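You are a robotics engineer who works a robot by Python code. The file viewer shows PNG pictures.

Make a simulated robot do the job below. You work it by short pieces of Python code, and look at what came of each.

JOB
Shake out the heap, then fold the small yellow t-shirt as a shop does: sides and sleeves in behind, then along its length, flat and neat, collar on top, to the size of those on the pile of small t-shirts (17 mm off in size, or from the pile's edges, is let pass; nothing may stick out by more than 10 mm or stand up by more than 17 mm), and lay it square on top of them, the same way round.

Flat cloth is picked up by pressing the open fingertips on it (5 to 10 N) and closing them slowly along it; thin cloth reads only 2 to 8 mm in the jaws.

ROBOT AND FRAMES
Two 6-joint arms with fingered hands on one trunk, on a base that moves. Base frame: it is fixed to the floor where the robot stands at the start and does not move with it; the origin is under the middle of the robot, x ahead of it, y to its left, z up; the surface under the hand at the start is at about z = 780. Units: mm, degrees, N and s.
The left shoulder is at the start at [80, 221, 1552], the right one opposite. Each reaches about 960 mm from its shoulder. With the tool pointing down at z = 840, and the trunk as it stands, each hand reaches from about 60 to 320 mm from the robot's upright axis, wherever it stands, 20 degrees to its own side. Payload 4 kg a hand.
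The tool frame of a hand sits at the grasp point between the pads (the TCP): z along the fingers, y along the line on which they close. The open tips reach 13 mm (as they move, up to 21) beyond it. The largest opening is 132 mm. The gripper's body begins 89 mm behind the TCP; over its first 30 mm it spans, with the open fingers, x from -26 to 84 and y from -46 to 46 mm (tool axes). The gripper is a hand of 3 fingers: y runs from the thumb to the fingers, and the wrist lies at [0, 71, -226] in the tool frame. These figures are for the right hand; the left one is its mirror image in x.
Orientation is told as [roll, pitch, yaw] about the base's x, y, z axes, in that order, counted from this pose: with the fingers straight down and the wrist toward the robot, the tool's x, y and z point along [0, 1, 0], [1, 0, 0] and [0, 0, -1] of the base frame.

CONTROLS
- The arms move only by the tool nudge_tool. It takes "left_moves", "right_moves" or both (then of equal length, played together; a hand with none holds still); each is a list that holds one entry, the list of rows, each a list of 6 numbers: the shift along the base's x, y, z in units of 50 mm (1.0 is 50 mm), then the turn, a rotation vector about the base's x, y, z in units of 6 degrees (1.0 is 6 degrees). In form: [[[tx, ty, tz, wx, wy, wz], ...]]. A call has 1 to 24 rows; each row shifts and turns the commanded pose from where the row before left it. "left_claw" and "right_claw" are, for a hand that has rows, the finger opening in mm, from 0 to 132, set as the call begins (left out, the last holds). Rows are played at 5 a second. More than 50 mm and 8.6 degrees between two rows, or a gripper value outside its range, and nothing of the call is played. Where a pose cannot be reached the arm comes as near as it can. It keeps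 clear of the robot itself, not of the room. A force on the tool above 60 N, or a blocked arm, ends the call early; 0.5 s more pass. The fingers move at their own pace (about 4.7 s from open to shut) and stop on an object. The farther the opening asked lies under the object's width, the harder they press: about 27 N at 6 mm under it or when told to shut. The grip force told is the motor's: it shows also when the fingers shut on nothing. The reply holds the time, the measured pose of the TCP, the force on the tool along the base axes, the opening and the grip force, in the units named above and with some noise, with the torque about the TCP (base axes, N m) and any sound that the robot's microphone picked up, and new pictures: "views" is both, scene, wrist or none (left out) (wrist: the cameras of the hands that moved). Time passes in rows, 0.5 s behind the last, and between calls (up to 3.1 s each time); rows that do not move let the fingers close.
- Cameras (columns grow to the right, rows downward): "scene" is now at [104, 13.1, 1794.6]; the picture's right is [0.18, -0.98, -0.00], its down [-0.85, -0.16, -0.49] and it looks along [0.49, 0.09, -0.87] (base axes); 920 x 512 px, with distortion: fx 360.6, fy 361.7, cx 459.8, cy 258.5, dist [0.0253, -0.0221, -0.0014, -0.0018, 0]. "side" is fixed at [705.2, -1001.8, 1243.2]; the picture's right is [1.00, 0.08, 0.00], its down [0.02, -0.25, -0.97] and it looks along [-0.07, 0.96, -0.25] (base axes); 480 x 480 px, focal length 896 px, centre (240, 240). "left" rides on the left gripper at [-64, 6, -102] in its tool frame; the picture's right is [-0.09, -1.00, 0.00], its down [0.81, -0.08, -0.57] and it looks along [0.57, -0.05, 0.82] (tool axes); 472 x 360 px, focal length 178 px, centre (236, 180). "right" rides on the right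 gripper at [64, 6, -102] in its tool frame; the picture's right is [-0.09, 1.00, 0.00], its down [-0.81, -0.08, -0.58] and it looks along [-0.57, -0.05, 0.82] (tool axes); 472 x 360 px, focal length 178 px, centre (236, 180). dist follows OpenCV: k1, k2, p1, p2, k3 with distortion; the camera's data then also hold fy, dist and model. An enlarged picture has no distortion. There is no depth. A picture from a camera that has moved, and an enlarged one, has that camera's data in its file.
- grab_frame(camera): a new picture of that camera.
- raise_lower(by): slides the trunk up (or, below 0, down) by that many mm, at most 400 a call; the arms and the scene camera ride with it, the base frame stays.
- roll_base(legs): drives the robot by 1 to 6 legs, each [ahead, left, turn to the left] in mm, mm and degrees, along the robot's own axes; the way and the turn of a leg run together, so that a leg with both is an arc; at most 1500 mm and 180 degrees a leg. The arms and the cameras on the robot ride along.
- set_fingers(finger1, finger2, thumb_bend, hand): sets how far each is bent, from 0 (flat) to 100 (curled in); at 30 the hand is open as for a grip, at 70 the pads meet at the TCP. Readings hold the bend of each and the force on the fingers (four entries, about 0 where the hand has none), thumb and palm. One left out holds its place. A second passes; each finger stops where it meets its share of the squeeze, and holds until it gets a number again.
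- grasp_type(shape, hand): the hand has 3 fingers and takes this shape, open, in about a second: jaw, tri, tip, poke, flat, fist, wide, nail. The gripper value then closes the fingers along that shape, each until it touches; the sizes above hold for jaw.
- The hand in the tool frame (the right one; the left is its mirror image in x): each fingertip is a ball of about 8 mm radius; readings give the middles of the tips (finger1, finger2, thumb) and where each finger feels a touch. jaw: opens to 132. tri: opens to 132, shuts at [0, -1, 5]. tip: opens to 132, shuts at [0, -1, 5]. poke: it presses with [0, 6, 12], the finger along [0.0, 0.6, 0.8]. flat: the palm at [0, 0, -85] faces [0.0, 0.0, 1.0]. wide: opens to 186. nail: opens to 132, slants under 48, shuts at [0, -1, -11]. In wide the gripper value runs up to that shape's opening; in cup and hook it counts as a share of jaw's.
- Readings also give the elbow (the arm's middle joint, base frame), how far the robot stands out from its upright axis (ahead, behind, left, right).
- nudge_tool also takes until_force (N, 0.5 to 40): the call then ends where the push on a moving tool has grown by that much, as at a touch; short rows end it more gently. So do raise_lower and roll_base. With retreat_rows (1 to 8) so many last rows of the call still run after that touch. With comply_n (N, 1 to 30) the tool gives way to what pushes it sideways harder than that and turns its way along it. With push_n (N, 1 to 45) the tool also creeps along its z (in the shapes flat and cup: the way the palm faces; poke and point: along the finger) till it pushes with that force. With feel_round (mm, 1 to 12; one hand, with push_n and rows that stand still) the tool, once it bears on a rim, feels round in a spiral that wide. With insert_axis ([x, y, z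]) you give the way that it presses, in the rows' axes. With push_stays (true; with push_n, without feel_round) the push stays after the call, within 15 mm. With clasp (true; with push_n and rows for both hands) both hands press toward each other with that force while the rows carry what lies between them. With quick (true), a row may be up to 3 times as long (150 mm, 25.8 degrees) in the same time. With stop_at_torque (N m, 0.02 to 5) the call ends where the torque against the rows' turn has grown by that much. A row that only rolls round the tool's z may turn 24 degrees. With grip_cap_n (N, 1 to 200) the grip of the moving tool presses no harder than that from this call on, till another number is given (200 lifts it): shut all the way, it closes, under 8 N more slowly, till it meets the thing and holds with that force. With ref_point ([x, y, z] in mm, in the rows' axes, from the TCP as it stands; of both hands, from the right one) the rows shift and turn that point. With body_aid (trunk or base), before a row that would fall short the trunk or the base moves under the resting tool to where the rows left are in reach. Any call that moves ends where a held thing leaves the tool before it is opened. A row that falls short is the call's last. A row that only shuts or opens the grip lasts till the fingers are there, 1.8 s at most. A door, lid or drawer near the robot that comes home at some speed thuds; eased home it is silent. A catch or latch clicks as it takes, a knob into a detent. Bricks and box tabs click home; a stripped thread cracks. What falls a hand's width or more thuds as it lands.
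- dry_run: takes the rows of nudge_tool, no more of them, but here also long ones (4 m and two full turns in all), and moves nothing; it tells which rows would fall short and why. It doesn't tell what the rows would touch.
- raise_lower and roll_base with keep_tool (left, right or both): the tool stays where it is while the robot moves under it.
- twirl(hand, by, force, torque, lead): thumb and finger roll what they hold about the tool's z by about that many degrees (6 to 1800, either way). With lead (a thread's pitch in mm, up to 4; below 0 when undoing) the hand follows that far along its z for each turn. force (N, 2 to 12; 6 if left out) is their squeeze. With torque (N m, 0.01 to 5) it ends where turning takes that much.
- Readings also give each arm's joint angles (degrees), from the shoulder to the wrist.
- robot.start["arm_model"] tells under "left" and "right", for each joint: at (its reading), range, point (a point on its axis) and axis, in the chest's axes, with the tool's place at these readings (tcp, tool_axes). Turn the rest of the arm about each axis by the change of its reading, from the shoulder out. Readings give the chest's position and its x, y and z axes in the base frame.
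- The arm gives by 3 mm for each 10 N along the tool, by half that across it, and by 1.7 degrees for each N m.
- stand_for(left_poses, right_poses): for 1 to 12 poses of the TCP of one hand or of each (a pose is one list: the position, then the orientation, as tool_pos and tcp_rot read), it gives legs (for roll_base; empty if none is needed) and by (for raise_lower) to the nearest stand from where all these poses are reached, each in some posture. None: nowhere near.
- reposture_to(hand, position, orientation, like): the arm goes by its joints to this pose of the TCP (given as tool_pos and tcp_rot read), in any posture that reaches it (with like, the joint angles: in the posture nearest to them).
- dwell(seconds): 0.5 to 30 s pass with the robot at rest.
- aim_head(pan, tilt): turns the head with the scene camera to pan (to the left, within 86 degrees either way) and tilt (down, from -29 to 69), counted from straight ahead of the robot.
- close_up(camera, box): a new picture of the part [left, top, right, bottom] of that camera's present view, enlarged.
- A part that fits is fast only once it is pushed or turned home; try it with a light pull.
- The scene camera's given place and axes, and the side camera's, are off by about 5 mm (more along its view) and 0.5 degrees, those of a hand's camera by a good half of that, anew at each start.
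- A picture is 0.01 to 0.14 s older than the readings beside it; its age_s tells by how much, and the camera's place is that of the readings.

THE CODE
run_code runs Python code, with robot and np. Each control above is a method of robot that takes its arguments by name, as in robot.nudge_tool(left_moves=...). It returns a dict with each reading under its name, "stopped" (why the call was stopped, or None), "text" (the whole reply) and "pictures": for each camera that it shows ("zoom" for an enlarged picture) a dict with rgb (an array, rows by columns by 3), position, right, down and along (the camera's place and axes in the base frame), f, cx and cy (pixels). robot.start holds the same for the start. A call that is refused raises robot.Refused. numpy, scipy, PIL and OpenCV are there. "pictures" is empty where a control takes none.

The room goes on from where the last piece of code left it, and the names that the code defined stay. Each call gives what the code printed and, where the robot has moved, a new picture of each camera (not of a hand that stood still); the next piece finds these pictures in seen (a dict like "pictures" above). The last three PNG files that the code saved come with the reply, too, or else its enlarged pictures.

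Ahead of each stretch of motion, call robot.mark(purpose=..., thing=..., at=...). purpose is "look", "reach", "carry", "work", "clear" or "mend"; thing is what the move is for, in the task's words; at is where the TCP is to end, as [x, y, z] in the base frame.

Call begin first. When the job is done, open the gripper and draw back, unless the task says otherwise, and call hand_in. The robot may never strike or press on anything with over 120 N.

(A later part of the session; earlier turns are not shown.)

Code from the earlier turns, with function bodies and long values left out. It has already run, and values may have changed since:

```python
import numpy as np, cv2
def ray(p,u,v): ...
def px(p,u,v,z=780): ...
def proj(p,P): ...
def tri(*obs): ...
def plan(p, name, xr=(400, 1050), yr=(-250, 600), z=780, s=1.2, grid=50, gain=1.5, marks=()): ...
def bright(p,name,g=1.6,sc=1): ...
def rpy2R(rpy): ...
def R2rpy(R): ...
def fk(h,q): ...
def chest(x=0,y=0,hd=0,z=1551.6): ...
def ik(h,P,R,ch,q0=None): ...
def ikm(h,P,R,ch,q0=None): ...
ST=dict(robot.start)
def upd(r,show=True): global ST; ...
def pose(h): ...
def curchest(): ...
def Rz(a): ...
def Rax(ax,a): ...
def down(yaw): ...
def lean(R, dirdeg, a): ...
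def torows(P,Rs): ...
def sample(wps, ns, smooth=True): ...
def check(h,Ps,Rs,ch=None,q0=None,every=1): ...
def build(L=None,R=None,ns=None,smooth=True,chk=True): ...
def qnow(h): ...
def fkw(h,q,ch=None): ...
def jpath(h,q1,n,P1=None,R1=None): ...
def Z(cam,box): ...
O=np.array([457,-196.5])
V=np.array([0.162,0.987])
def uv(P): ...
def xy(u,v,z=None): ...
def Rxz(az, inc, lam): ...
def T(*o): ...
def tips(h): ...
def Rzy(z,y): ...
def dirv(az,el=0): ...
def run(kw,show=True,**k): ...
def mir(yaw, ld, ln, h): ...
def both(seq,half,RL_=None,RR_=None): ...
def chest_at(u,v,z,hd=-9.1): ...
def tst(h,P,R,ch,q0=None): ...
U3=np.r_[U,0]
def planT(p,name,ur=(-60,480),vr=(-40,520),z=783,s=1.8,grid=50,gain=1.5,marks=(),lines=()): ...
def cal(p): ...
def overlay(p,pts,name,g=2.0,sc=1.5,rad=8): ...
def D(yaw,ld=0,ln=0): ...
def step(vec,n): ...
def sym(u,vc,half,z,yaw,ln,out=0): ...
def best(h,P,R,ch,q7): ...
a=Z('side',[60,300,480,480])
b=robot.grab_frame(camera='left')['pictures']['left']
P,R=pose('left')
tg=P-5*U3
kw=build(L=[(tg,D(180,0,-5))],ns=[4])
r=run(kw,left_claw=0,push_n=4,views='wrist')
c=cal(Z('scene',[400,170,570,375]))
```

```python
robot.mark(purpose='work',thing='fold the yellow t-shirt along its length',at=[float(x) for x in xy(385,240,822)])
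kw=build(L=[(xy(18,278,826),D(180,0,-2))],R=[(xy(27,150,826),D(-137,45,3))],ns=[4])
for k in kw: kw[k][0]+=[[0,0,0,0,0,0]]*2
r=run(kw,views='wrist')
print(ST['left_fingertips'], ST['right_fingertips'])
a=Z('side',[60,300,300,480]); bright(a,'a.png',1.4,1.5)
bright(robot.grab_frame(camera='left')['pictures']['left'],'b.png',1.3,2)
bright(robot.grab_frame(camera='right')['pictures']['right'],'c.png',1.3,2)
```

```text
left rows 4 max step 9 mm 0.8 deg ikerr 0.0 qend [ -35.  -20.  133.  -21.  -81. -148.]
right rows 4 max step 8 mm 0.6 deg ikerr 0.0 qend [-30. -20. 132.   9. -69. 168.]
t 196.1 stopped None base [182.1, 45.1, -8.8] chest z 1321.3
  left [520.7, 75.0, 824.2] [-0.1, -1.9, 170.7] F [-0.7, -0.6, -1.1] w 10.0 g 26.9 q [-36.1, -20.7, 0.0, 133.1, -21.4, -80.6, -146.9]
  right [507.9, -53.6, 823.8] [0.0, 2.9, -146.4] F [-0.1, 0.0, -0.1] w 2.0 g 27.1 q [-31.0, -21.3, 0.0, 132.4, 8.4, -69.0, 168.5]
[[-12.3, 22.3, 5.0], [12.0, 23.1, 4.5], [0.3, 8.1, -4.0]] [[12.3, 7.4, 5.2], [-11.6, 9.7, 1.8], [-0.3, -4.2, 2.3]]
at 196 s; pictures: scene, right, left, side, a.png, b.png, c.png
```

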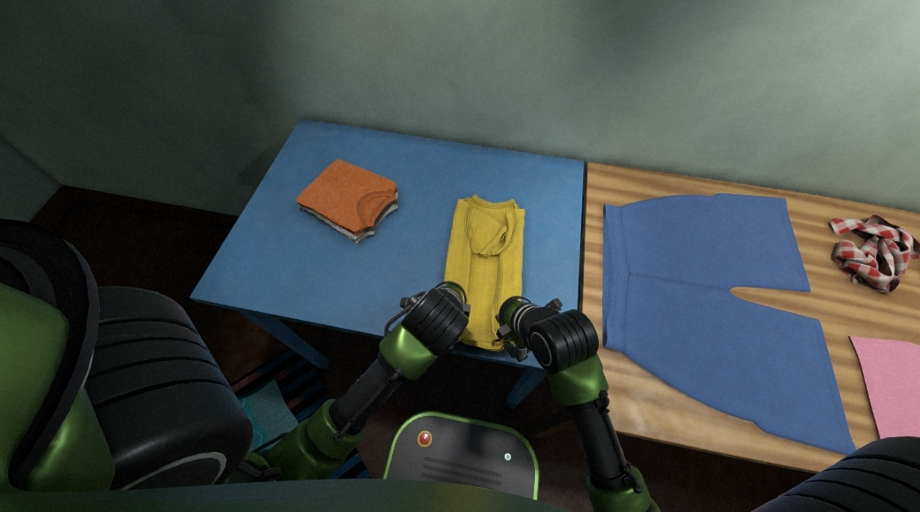

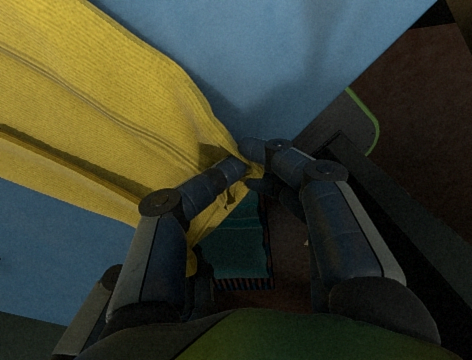

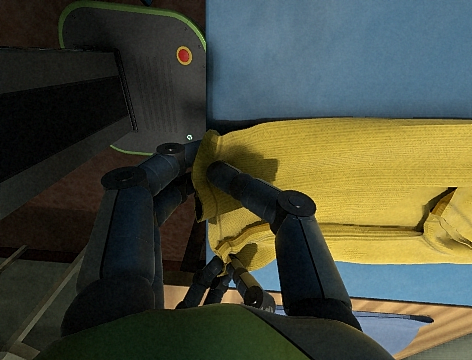

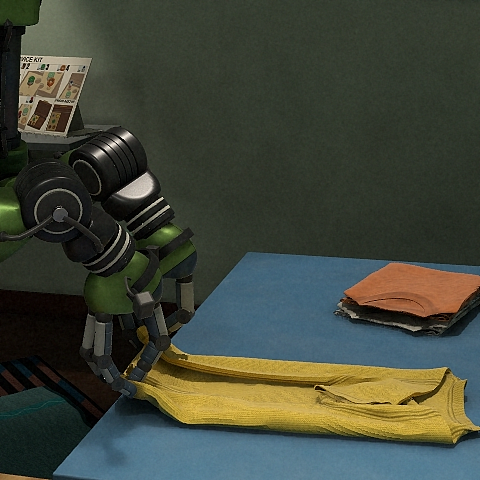

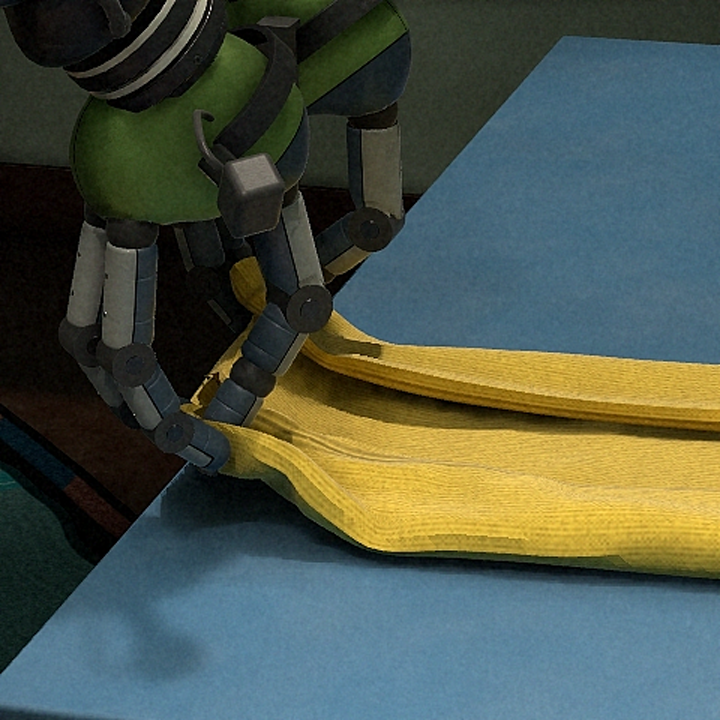

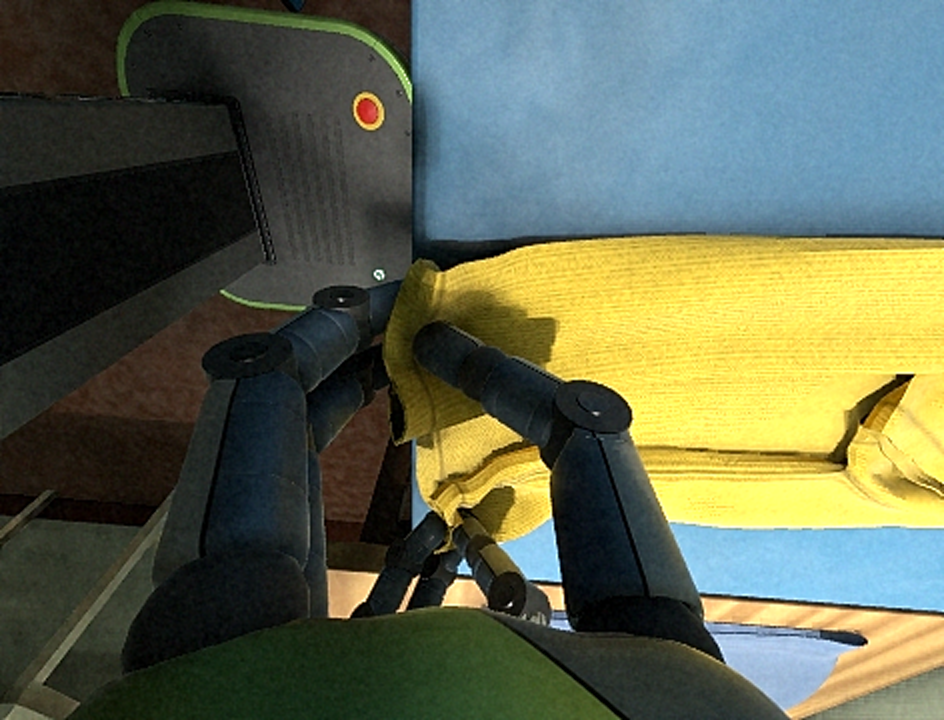

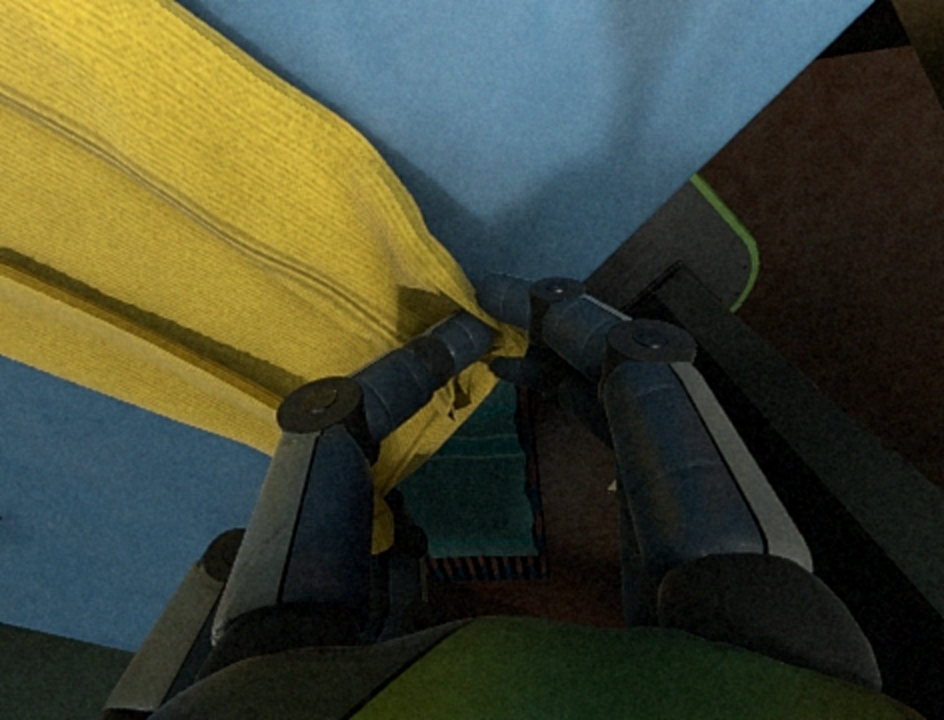

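```python
def axv(u): return 215.5+0.0615*u
def LR(u,z,dl=0,dr=0,hl=63,hr=65):
    return xy(u-4+dl,axv(u)+hl,z), xy(u+4+dr,axv(u)-hr,z)
path=[(55,878,0,0,-2,-138),(120,930,0,-2,-4,-141),(210,952,3,-5,-6,-146),(300,928,6,-8,-8,-151),(360,875,8,-10,-8,-155),(388,832,9,-10,-8,-157)]
Lw=[];Rw=[]
for u,z,dl,dr,ln,yr in path:
    a,b=LR(u,z,dl,dr)
    Lw.append((a,D(182,0,ln))); Rw.append((b,D(yr,0,ln)))
kw=build(L=Lw,R=Rw,ns=[2,3,3,3,3,3])
print(robot.dry_run(**kw)['text'])
for h,w in(('left',Lw),('right',Rw)):
    Ps,Rs=sample([pose(h)]+list(w),[2,3,3,3,3,3],True); wv,o=check(h,Ps,Rs)
    print(h); 
    for x in o[::2]: print(np.round(x[0]))
```

```text
left rows 17 max step 34 mm 1.0 deg ikerr 0.0 qend [ -11.   38.   61.   -8.  -68. -166.]
right rows 17 max step 33 mm 2.3 deg ikerr 5.0 qend [-16.  39.  58.   8. -66. 172.]
right hand would fall short: row 14 (row 14: joint 6 at its end (1 is at the shoulder); short by 11.0 mm and 1.0 degrees; the last pose is in reach with the trunk moved by 50.0 mm; with body_aid the robot looks for a place from which the rows are in reach)
left fingertips at the last pose, as now bent (base frame): [[873.0, 54.0, 830.0], [868.0, 30.0, 830.0], [885.0, 40.0, 837.0]]
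right fingertips at the last pose, as now bent (base frame): [[858.0, -100.0, 826.0], [850.0, -77.0, 832.0], [866.0, -86.0, 829.0]]
left
[ -35.  -20.  132.  -21.  -80. -148.]
[ -31.  -12.  136.  -19.  -91. -153.]
[ -26.   -2.  134.  -16.  -98. -160.]
[ -22.    8.  127.  -14. -102. -164.]
[ -18.   17.  116.  -11. -101. -166.]
[ -15.   25.  102.   -9.  -95. -167.]
[ -13.   30.   88.   -8.  -87. -167.]
[ -12.   34.   75.   -7.  -78. -167.]
[ -11.   37.   65.   -7.  -71. -167.]
right
[-30. -21. 132.   9. -69. 168.]
[-28.  -9. 133.  10. -87. 169.]
[-25.   1. 131.  11. -95. 171.]
[-22.  10. 124.  11. -99. 171.]
[-20.  19. 113.  11. -98. 172.]
[-18.  26.  99.  10. -93. 172.]
[-17.  31.  86.   9. -85. 172.]
[-16.  35.  73.   8. -76. 172.]
[-16.  38.  63.   8. -69. 172.]
at 196 s; pictures: scene, side
```

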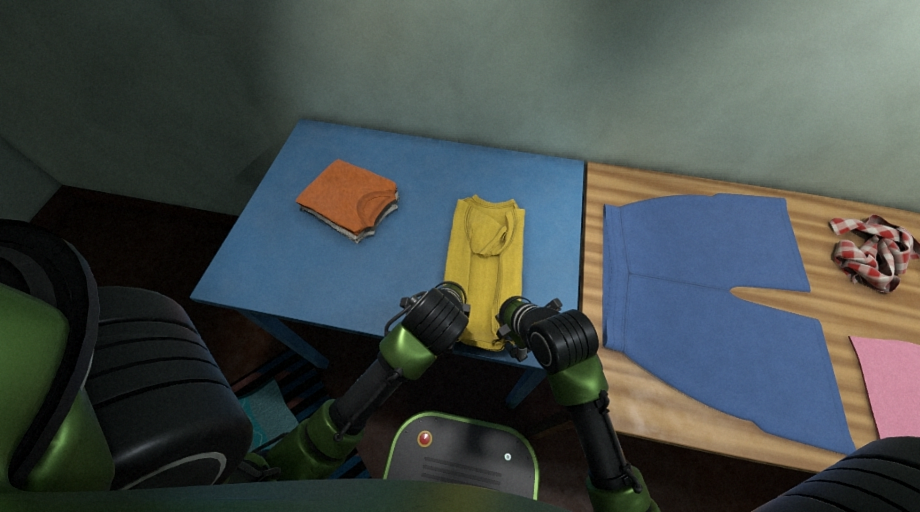

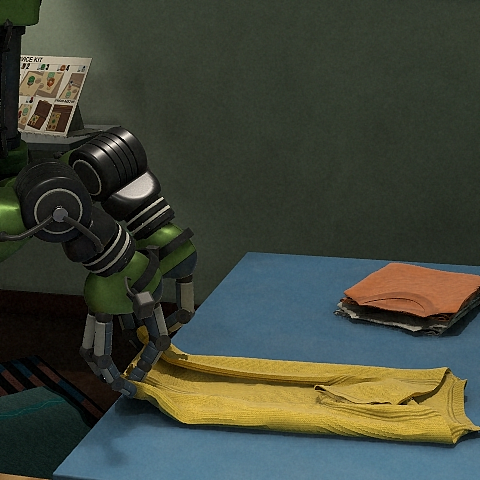

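```python
path=[(55,878,0,0,-2,-136),(120,930,0,-2,-4,-138),(210,952,3,-5,-6,-142),(300,928,6,-8,-8,-146),(360,875,8,-10,-8,-149),(386,832,9,-10,-8,-150)]
Lw=[];Rw=[]
for u,z,dl,dr,ln,yr in path:
    a,b=LR(u,z,dl,dr)
    Lw.append((a,D(182,0,ln))); Rw.append((b,D(yr,0,ln)))
kw=build(L=Lw,R=Rw,ns=[3,3,3,3,3,3])
r=run(kw,views='wrist')
a=Z('side',[180,280,480,480]); bright(a,'a.png',1.4,1.3)
c=cal(Z('scene',[400,170,570,375]))
planT(c,'c.png',ur=(140,480),vr=(60,400),z=795,s=2.2,gain=1.3)
bright(robot.grab_frame(camera='left')['pictures']['left'],'b.png',1.3,2)
```

```text
left rows 18 max step 34 mm 0.7 deg ikerr 0.0 qend [ -11.   38.   61.   -8.  -68. -166.]
right rows 18 max step 32 mm 1.6 deg ikerr 0.0 qend [-15.  39.  59.  12. -67. 166.]
t 201.0 stopped None base [182.1, 45.1, -8.8] chest z 1321.3
  left [891.4, 38.4, 831.4] [-0.3, -7.8, 172.4] F [-0.9, -0.2, 0.1] w 10.0 g 27.3 q [-11.6, 35.8, 0.0, 65.0, -7.6, -69.3, -166.6]
  right [861.1, -86.5, 831.9] [-3.8, -6.9, -159.2] F [-0.4, 0.4, -0.2] w 1.9 g 26.5 q [-15.6, 37.5, 0.0, 62.0, 11.3, -67.9, 166.2]
at 201 s; pictures: scene, right, left, side, a.png, c.png, b.png
```

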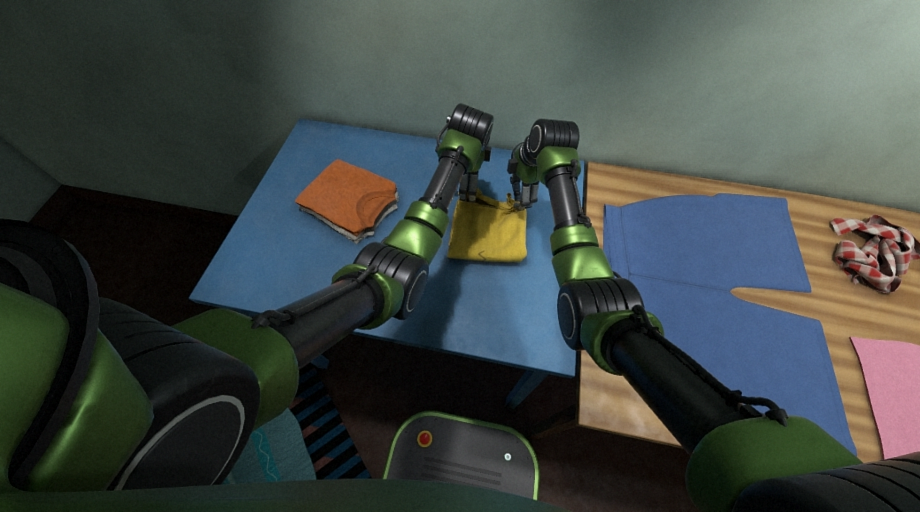

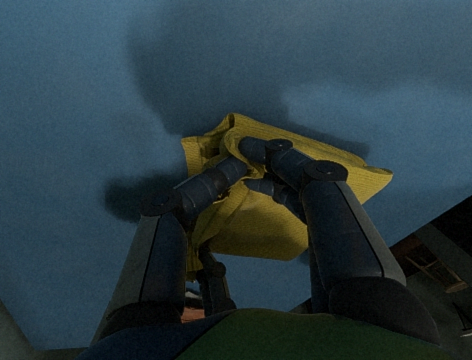

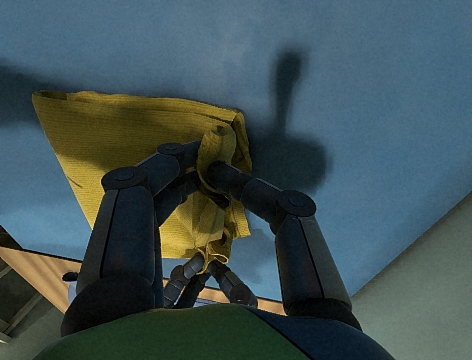

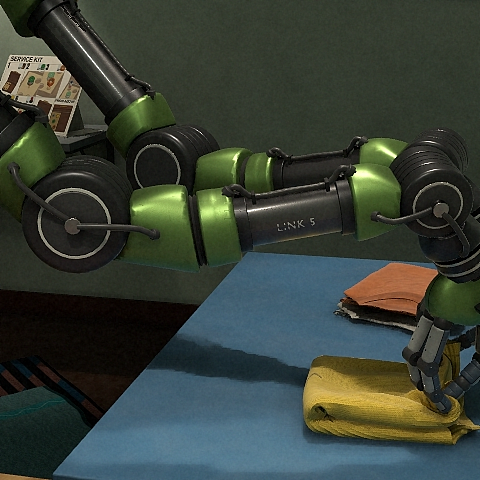

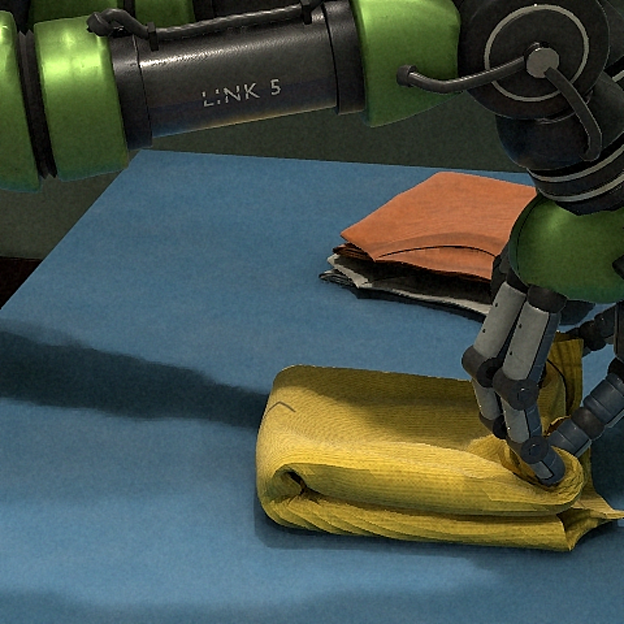

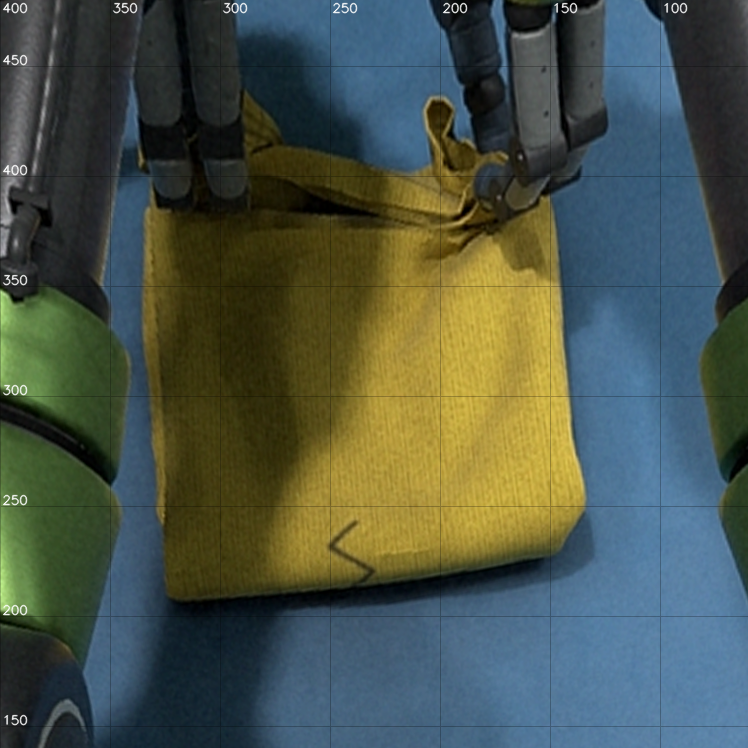

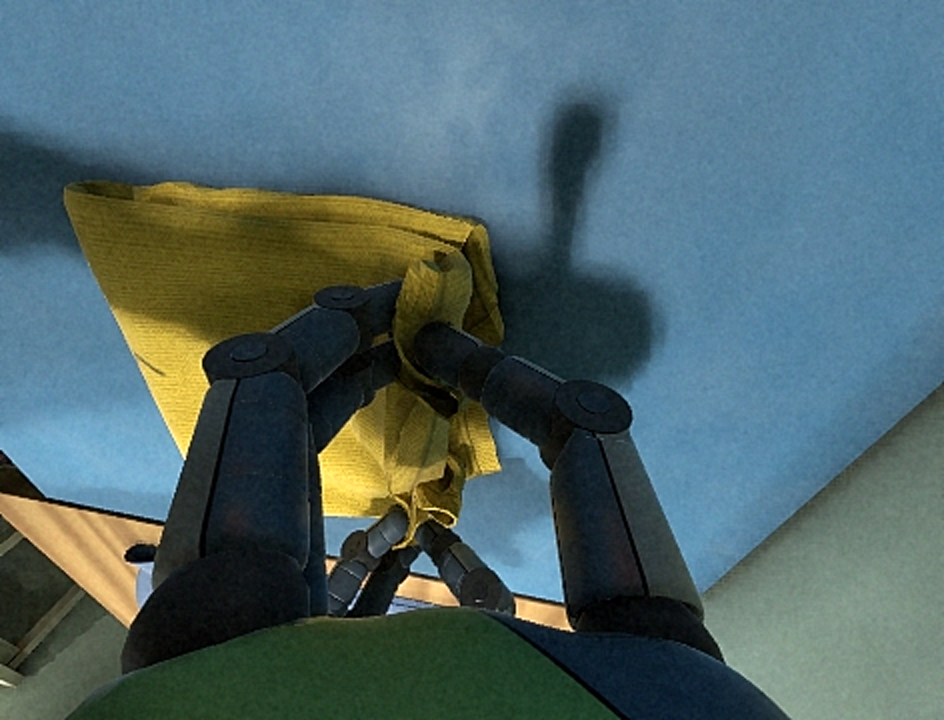

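```python
def ray(p,x,y,scale=1):
    d=np.array(p['along'])+np.array(p['right'])*(x/scale-p['cx'])/p['f']+np.array(p['down'])*(y/scale-p['cy'])/p['f']
    return np.array(p['position'],float),d/np.linalg.norm(d)
def onv(p,x,y,vfun,scale=1):
    o,d=ray(p,x,y,scale); v=200
    for i in range(5):
        t=(v-np.dot(o[:2]-O[:2],V[:2]))/np.dot(d[:2],V[:2]); P=o+t*d; v=vfun(uv(P)[0])
    return np.round(np.r_[uv(P),P[2]],1)
a=Z('side',[290,310,480,480]); bright(a,'a.png',1.5,2)
print(a['rgb'].shape)
l=Z('left',[10,60,290,300]); bright(l,'b.png',1.6,2)
rr=Z('right',[150,90,410,290]); bright(rr,'c.png',2.0,2)
print(l['rgb'].shape,rr['rgb'].shape)
```

```text
(480, 480, 3)
(360, 472, 3) (360, 472, 3)
at 201 s; pictures: a.png, b.png, c.png
```

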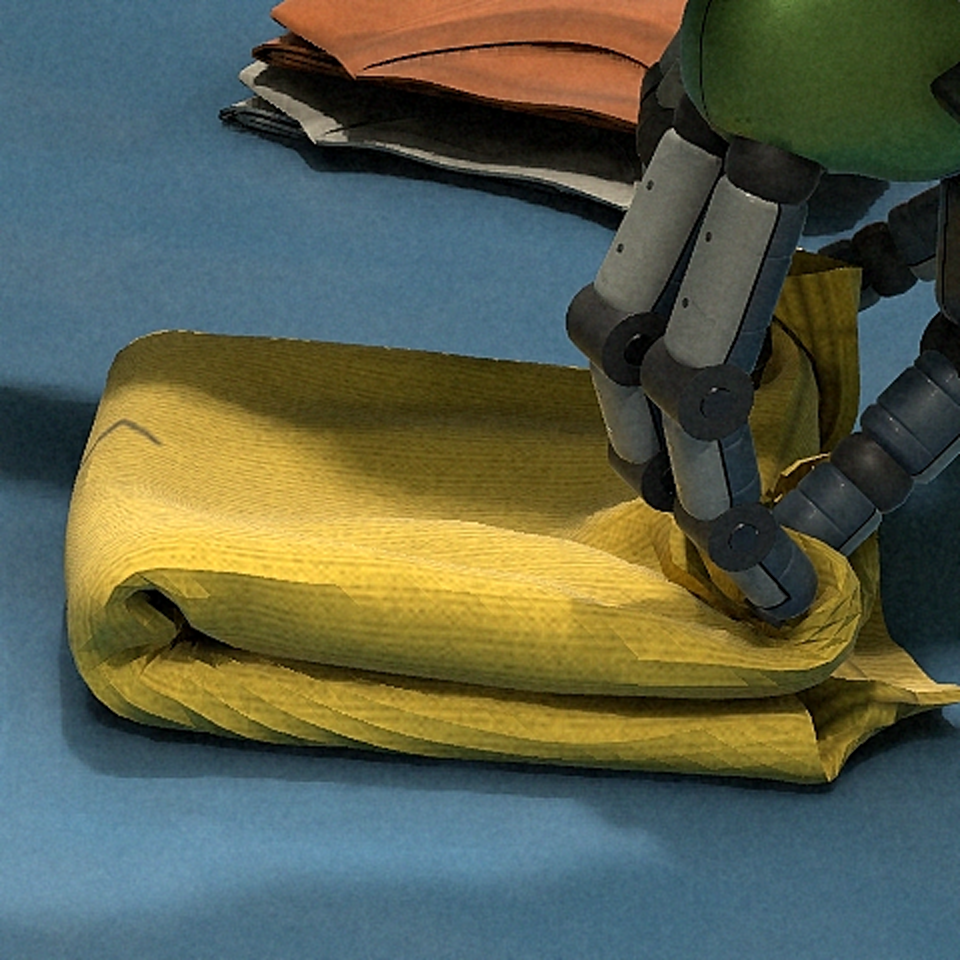

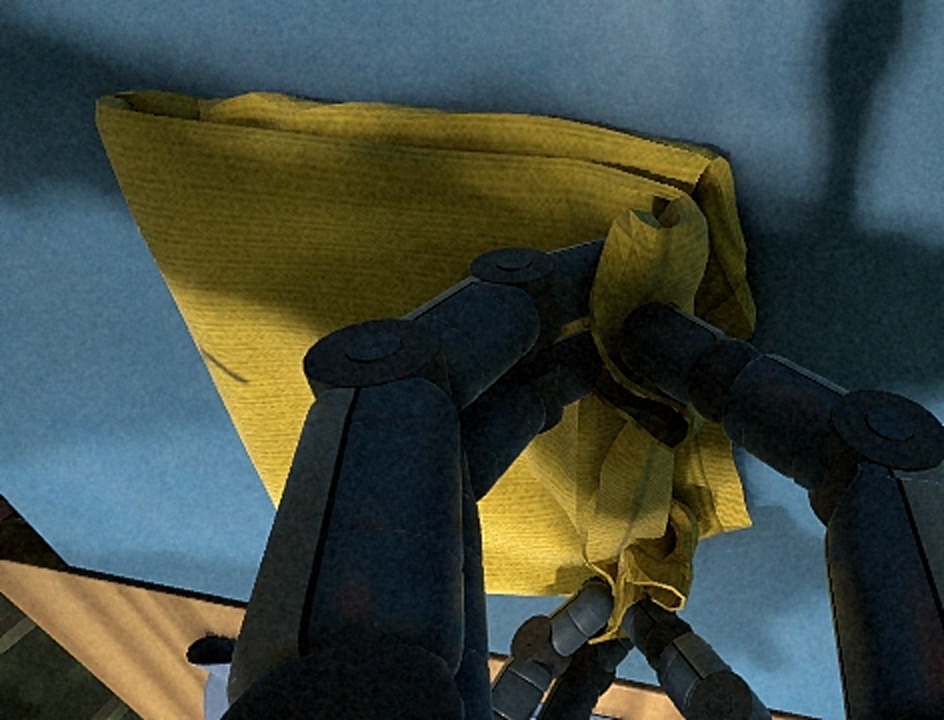

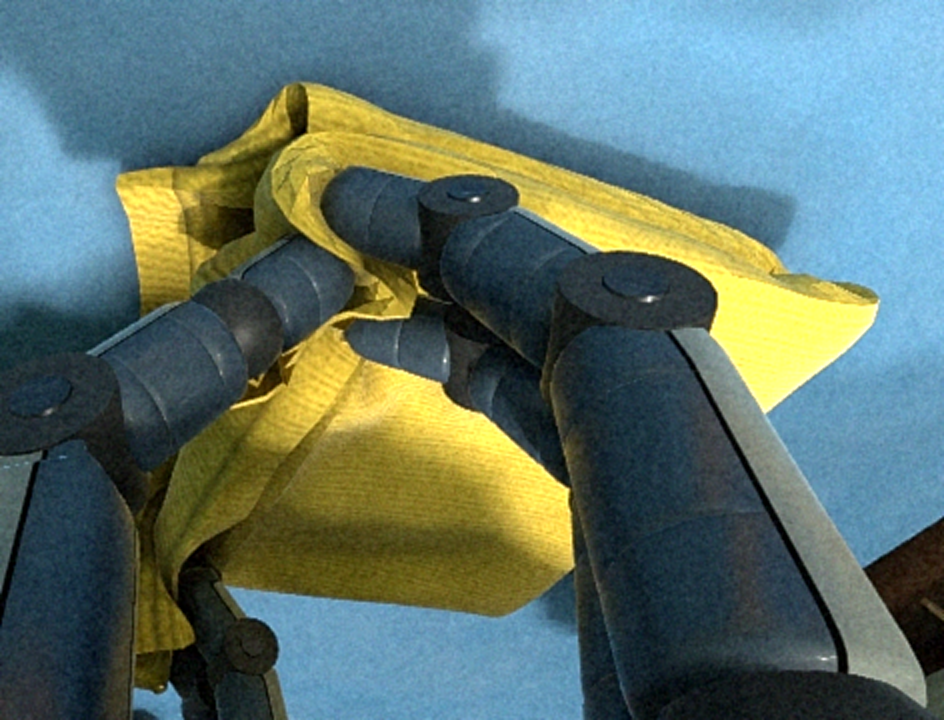

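```python
vr_=lambda u:123+0.0615*u
for n,(x,y) in dict(shoulder=(832,778),bot1=(400,755),bot2=(160,725),outer=(68,630),loopc=(165,610),top1=(170,555),top2=(400,590),top3=(640,650),wrapbot=(790,690),wrapout=(860,610),wraptop=(810,545),f1=(787,590)).items():
    print(n,onv(a,x,y,vr_,2), onv(a,x,y,lambda u:vr_(u)+15,2))
print([np.round(np.r_[uv(t),t[2]],1) for t in tips('right')],[np.round(np.r_[uv(t),t[2]],1) for t in tips('left')])
vl_=lambda u:308+0.0615*u
for n,(x,y) in dict(foldL=(97,110),foldL2=(110,95),shL=(718,158),wrap=(708,230),hemc=(630,210)).items():
    o,d=ray(l,x,y,2)
    print(n,[np.round(np.r_[uv(o+d*(z-o[2])/d[2]),z],1) for z in (790,800,810,825)])
for n,(x,y) in dict(foldR=(878,300),shR=(295,85),neck=(118,175),wrap=(272,190)).items():
    o,d=ray(rr,x,y,2)
    print(n,[np.round(np.r_[uv(o+d*(z-o[2])/d[2]),z],1) for z in (790,800,810,825)])
```

```text
shoulder [391.3 147.1 790.6] [391.5 162.1 783.1]
bot1 [300.9 141.5 787.7] [299.7 156.4 780.2]
bot2 [249.3 138.3 790.2] [247.2 153.2 782.6]
outer [228.9 137.1 810.9] [226.4 151.9 803.7]
loopc [249.7 138.4 817.4] [247.6 153.2 810.3]
top1 [250.5 138.4 830.3] [248.4 153.3 823.4]
top2 [299.5 141.4 826.2] [298.3 156.3 819.2]
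top3 [350.2 144.5 816.6] [349.7 159.5 809.5]
wrapbot [381.5 146.5 810.1] [381.6 161.5 802.9]
wrapout [394.7 147.3 829.6] [395.  162.3 822.7]
wraptop [383.7 146.6 843.4] [383.8 161.6 836.8]
f1 [379.6 146.3 832.9] [379.7 161.4 826. ]
[array([380. , 159.7, 826.8]), array([366.7, 179.3, 832. ]), array([384.2, 176.4, 829.1])] [array([367.6, 313.9, 829.5]), array([367.6, 289.5, 830. ]), array([383.2, 301.7, 836.5])]
foldL [array([203.5, 315.2, 790. ]), array([217. , 318.7, 800. ]), array([230.5, 322.3, 810. ]), array([250.7, 327.6, 825. ])]
foldL2 [array([210.3, 320.1, 790. ]), array([223.3, 323.3, 800. ]), array([236.3, 326.5, 810. ]), array([255.8, 331.3, 825. ])]
shL [array([384.5, 330. , 790. ]), array([385.4, 332.5, 800. ]), array([386.2, 335. , 810. ]), array([387.5, 338.8, 825. ])]
wrap [array([384.3, 310.3, 790. ]), array([385.2, 314.1, 800. ]), array([386., 318., 810.]), array([387.4, 323.9, 825. ])]
hemc [array([361.8, 312.2, 790. ]), array([364.2, 316. , 800. ]), array([366.6, 319.7, 810. ]), array([370.3, 325.4, 825. ])]
foldR [array([192. , 141.6, 790. ]), array([208.4, 139.8, 800. ]), array([224.8, 138. , 810. ]), array([249.3, 135.2, 825. ])]
shR [array([390.1, 151.3, 790. ]), array([392.3, 148.8, 800. ]), array([394.5, 146.3, 810. ]), array([397.9, 142.5, 825. ])]
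neck [array([419.4, 185.3, 790. ]), array([419.6, 180.4, 800. ]), array([419.7, 175.4, 810. ]), array([419.9, 168. , 825. ])]
wrap [array([385.3, 176. , 790. ]), array([387.8, 171.7, 800. ]), array([390.4, 167.5, 810. ]), array([394.3, 161.1, 825. ])]
at 201 s; pictures: none, as the robot has not moved
```

```python
pl,Rl=pose('left'); pr,Rr=pose('right')
ul,vl=uv(pl); ur,vr=uv(pr); print(ul,vl,ur,vr)
Lw=[(xy(ul-24,vl+1,856),D(182,0,-8)),(xy(ul-11,vl+2,823),D(182,0,-8))]
Rw=[(xy(ur-40,vr-3,858),D(-150,0,-8)),(xy(ur-27,vr-2,825),D(-150,0,-8))]
robot.mark(purpose='work',thing='fold the yellow t-shirt along its length',at=[float(x) for x in Lw[-1][0]])
kw=build(L=Lw,R=Rw,ns=[4,4])
r=run(kw,views='wrist')
a=Z('side',[290,310,480,480]); bright(a,'a.png',1.5,2)
c=cal(Z('scene',[400,170,570,375]))
planT(c,'c.png',ur=(140,480),vr=(60,400),z=795,s=2.2,gain=1.3)
l=Z('left',[10,60,290,300]); bright(l,'b.png',1.6,2)
```

```text
390.69899999999996 302.2191 381.0267 174.0342
left rows 8 max step 15 mm 0.1 deg ikerr 0.0 qend [ -11.   35.   65.   -8.  -69. -166.]
right rows 8 max step 20 mm 0.1 deg ikerr 0.0 qend [-16.  33.  68.  11. -70. 167.]
t 203.4 stopped None base [182.1, 45.1, -8.8] chest z 1321.3
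  left [881.7, 42.5, 822.9] [-0.2, -8.3, 172.9] F [-2.0, -0.6, -0.3] w 10.0 g 26.4 q [-11.5, 34.2, 0.0, 66.5, -7.6, -69.7, -166.2]
  right [834.5, -83.6, 825.2] [-3.8, -6.8, -159.2] F [-0.2, 0.1, 0.2] w 1.9 g 26.7 q [-16.2, 32.5, 0.0, 69.4, 10.8, -70.2, 167.3]
at 204 s; pictures: scene, right, left, side, a.png, c.png, b.png
```

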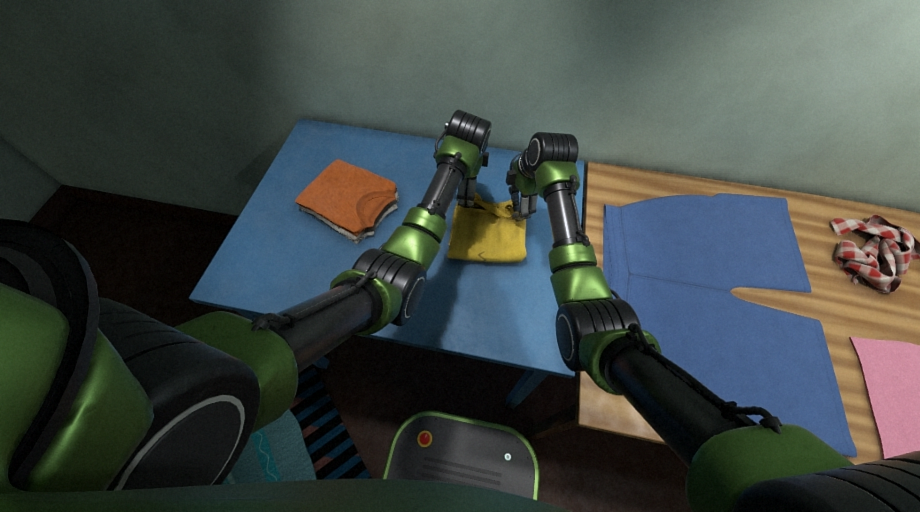

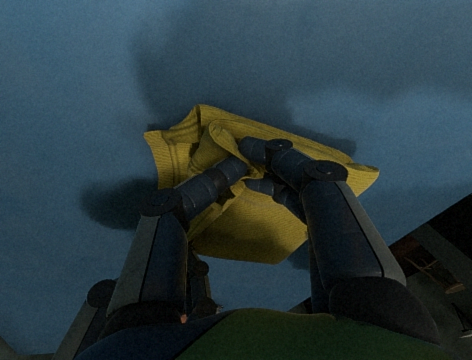

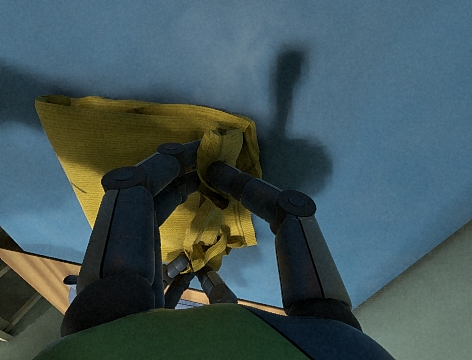

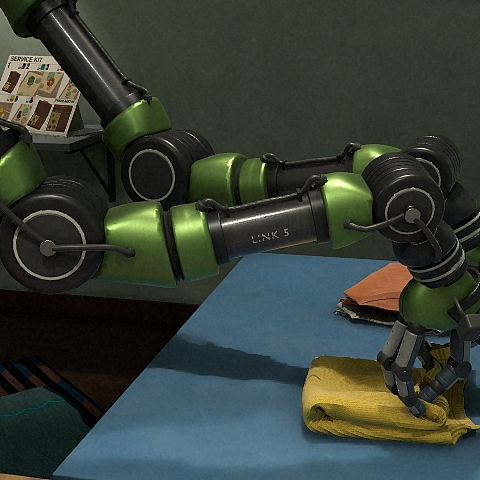

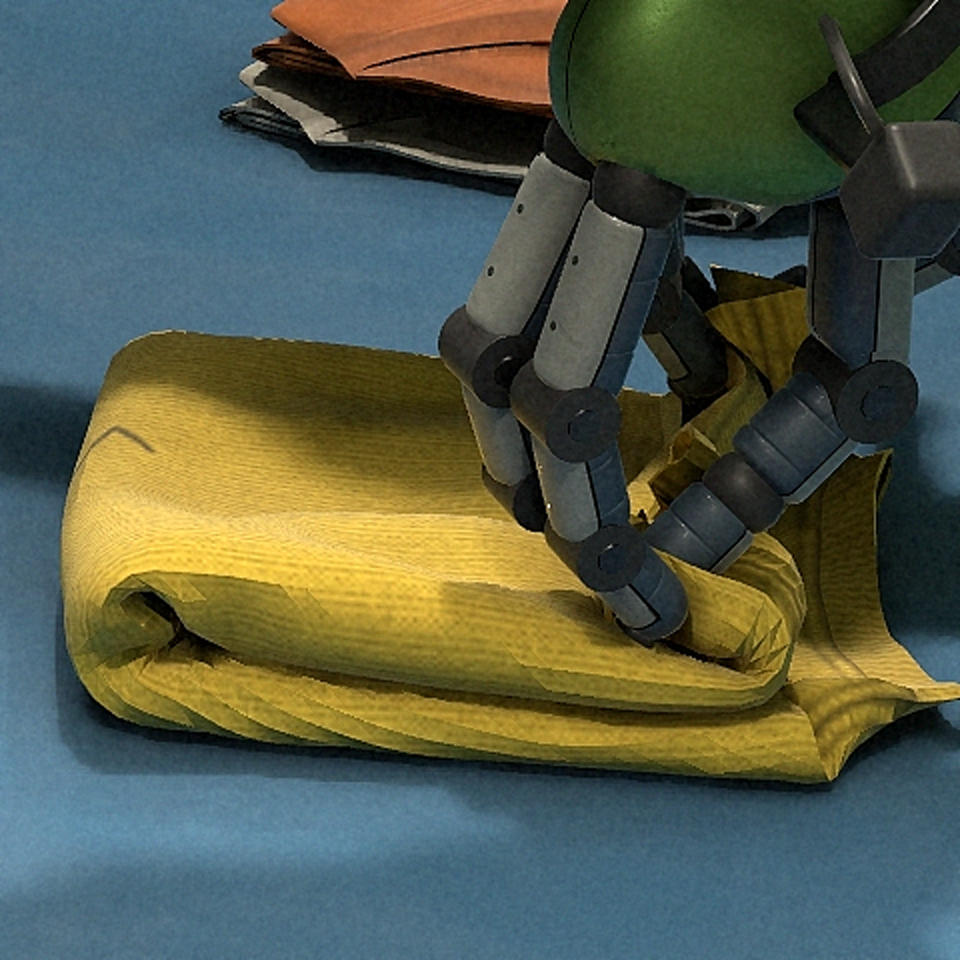

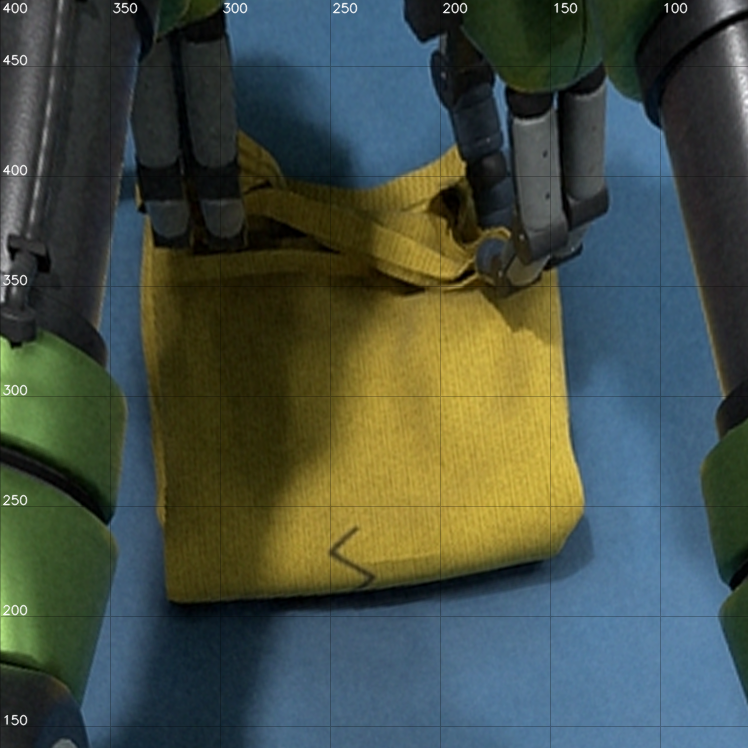

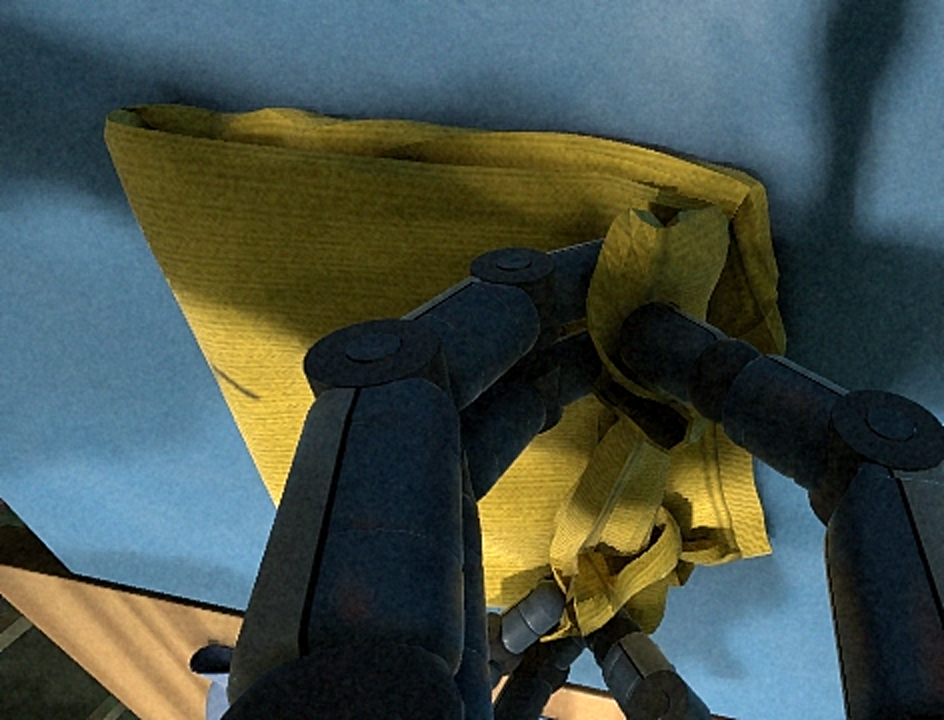

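```python
path=[(330,885,15,-15,-8,-148),(215,962,12,-12,-6,-143),(285,928,15,-15,-8,-146),(338,875,16,-16,-8,-149),(366,828,17,-17,-8,-150)]
Lw=[];Rw=[]
for u,z,dl,dr,ln,yr in path:
    a,b=LR(u,z,dl,dr,hl=66,hr=65)
    Lw.append((a,D(182,0,ln))); Rw.append((b,D(yr,0,ln)))
robot.mark(purpose='mend',thing='lengthwise fold of the yellow t-shirt',at=[float(x) for x in Lw[-1][0]])
kw=build(L=Lw,R=Rw,ns=[3,5,4,3,4])
r=run(kw,views='wrist')
a=Z('side',[290,310,480,480]); bright(a,'a.png',1.5,2)
c=cal(Z('scene',[400,170,570,375]))
planT(c,'c.png',ur=(140,480),vr=(60,400),z=795,s=2.2,gain=1.3)
l=Z('left',[10,60,290,300]); bright(l,'b.png',1.6,2)
```

```text
left rows 19 max step 37 mm 0.5 deg ikerr 0.0 qend [ -11.   35.   66.   -8.  -70. -166.]
right rows 19 max step 36 mm 1.1 deg ikerr 0.0 qend [-16.  33.  68.  11. -70. 167.]
t 208.6 stopped None base [182.1, 45.1, -8.8] chest z 1321.3
  left [880.1, 42.8, 827.4] [-0.5, -7.9, 172.5] F [-1.4, -0.6, -0.6] w 10.0 g 27.3 q [-11.6, 33.7, 0.0, 68.1, -7.7, -70.4, -166.6]
  right [833.2, -83.6, 827.6] [-4.2, -7.2, -158.6] F [-0.6, 0.0, 0.4] w 1.9 g 26.5 q [-16.1, 32.7, 0.0, 69.6, 11.4, -71.0, 166.9]
at 209 s; pictures: scene, left, side, a.png, c.png, b.png
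```

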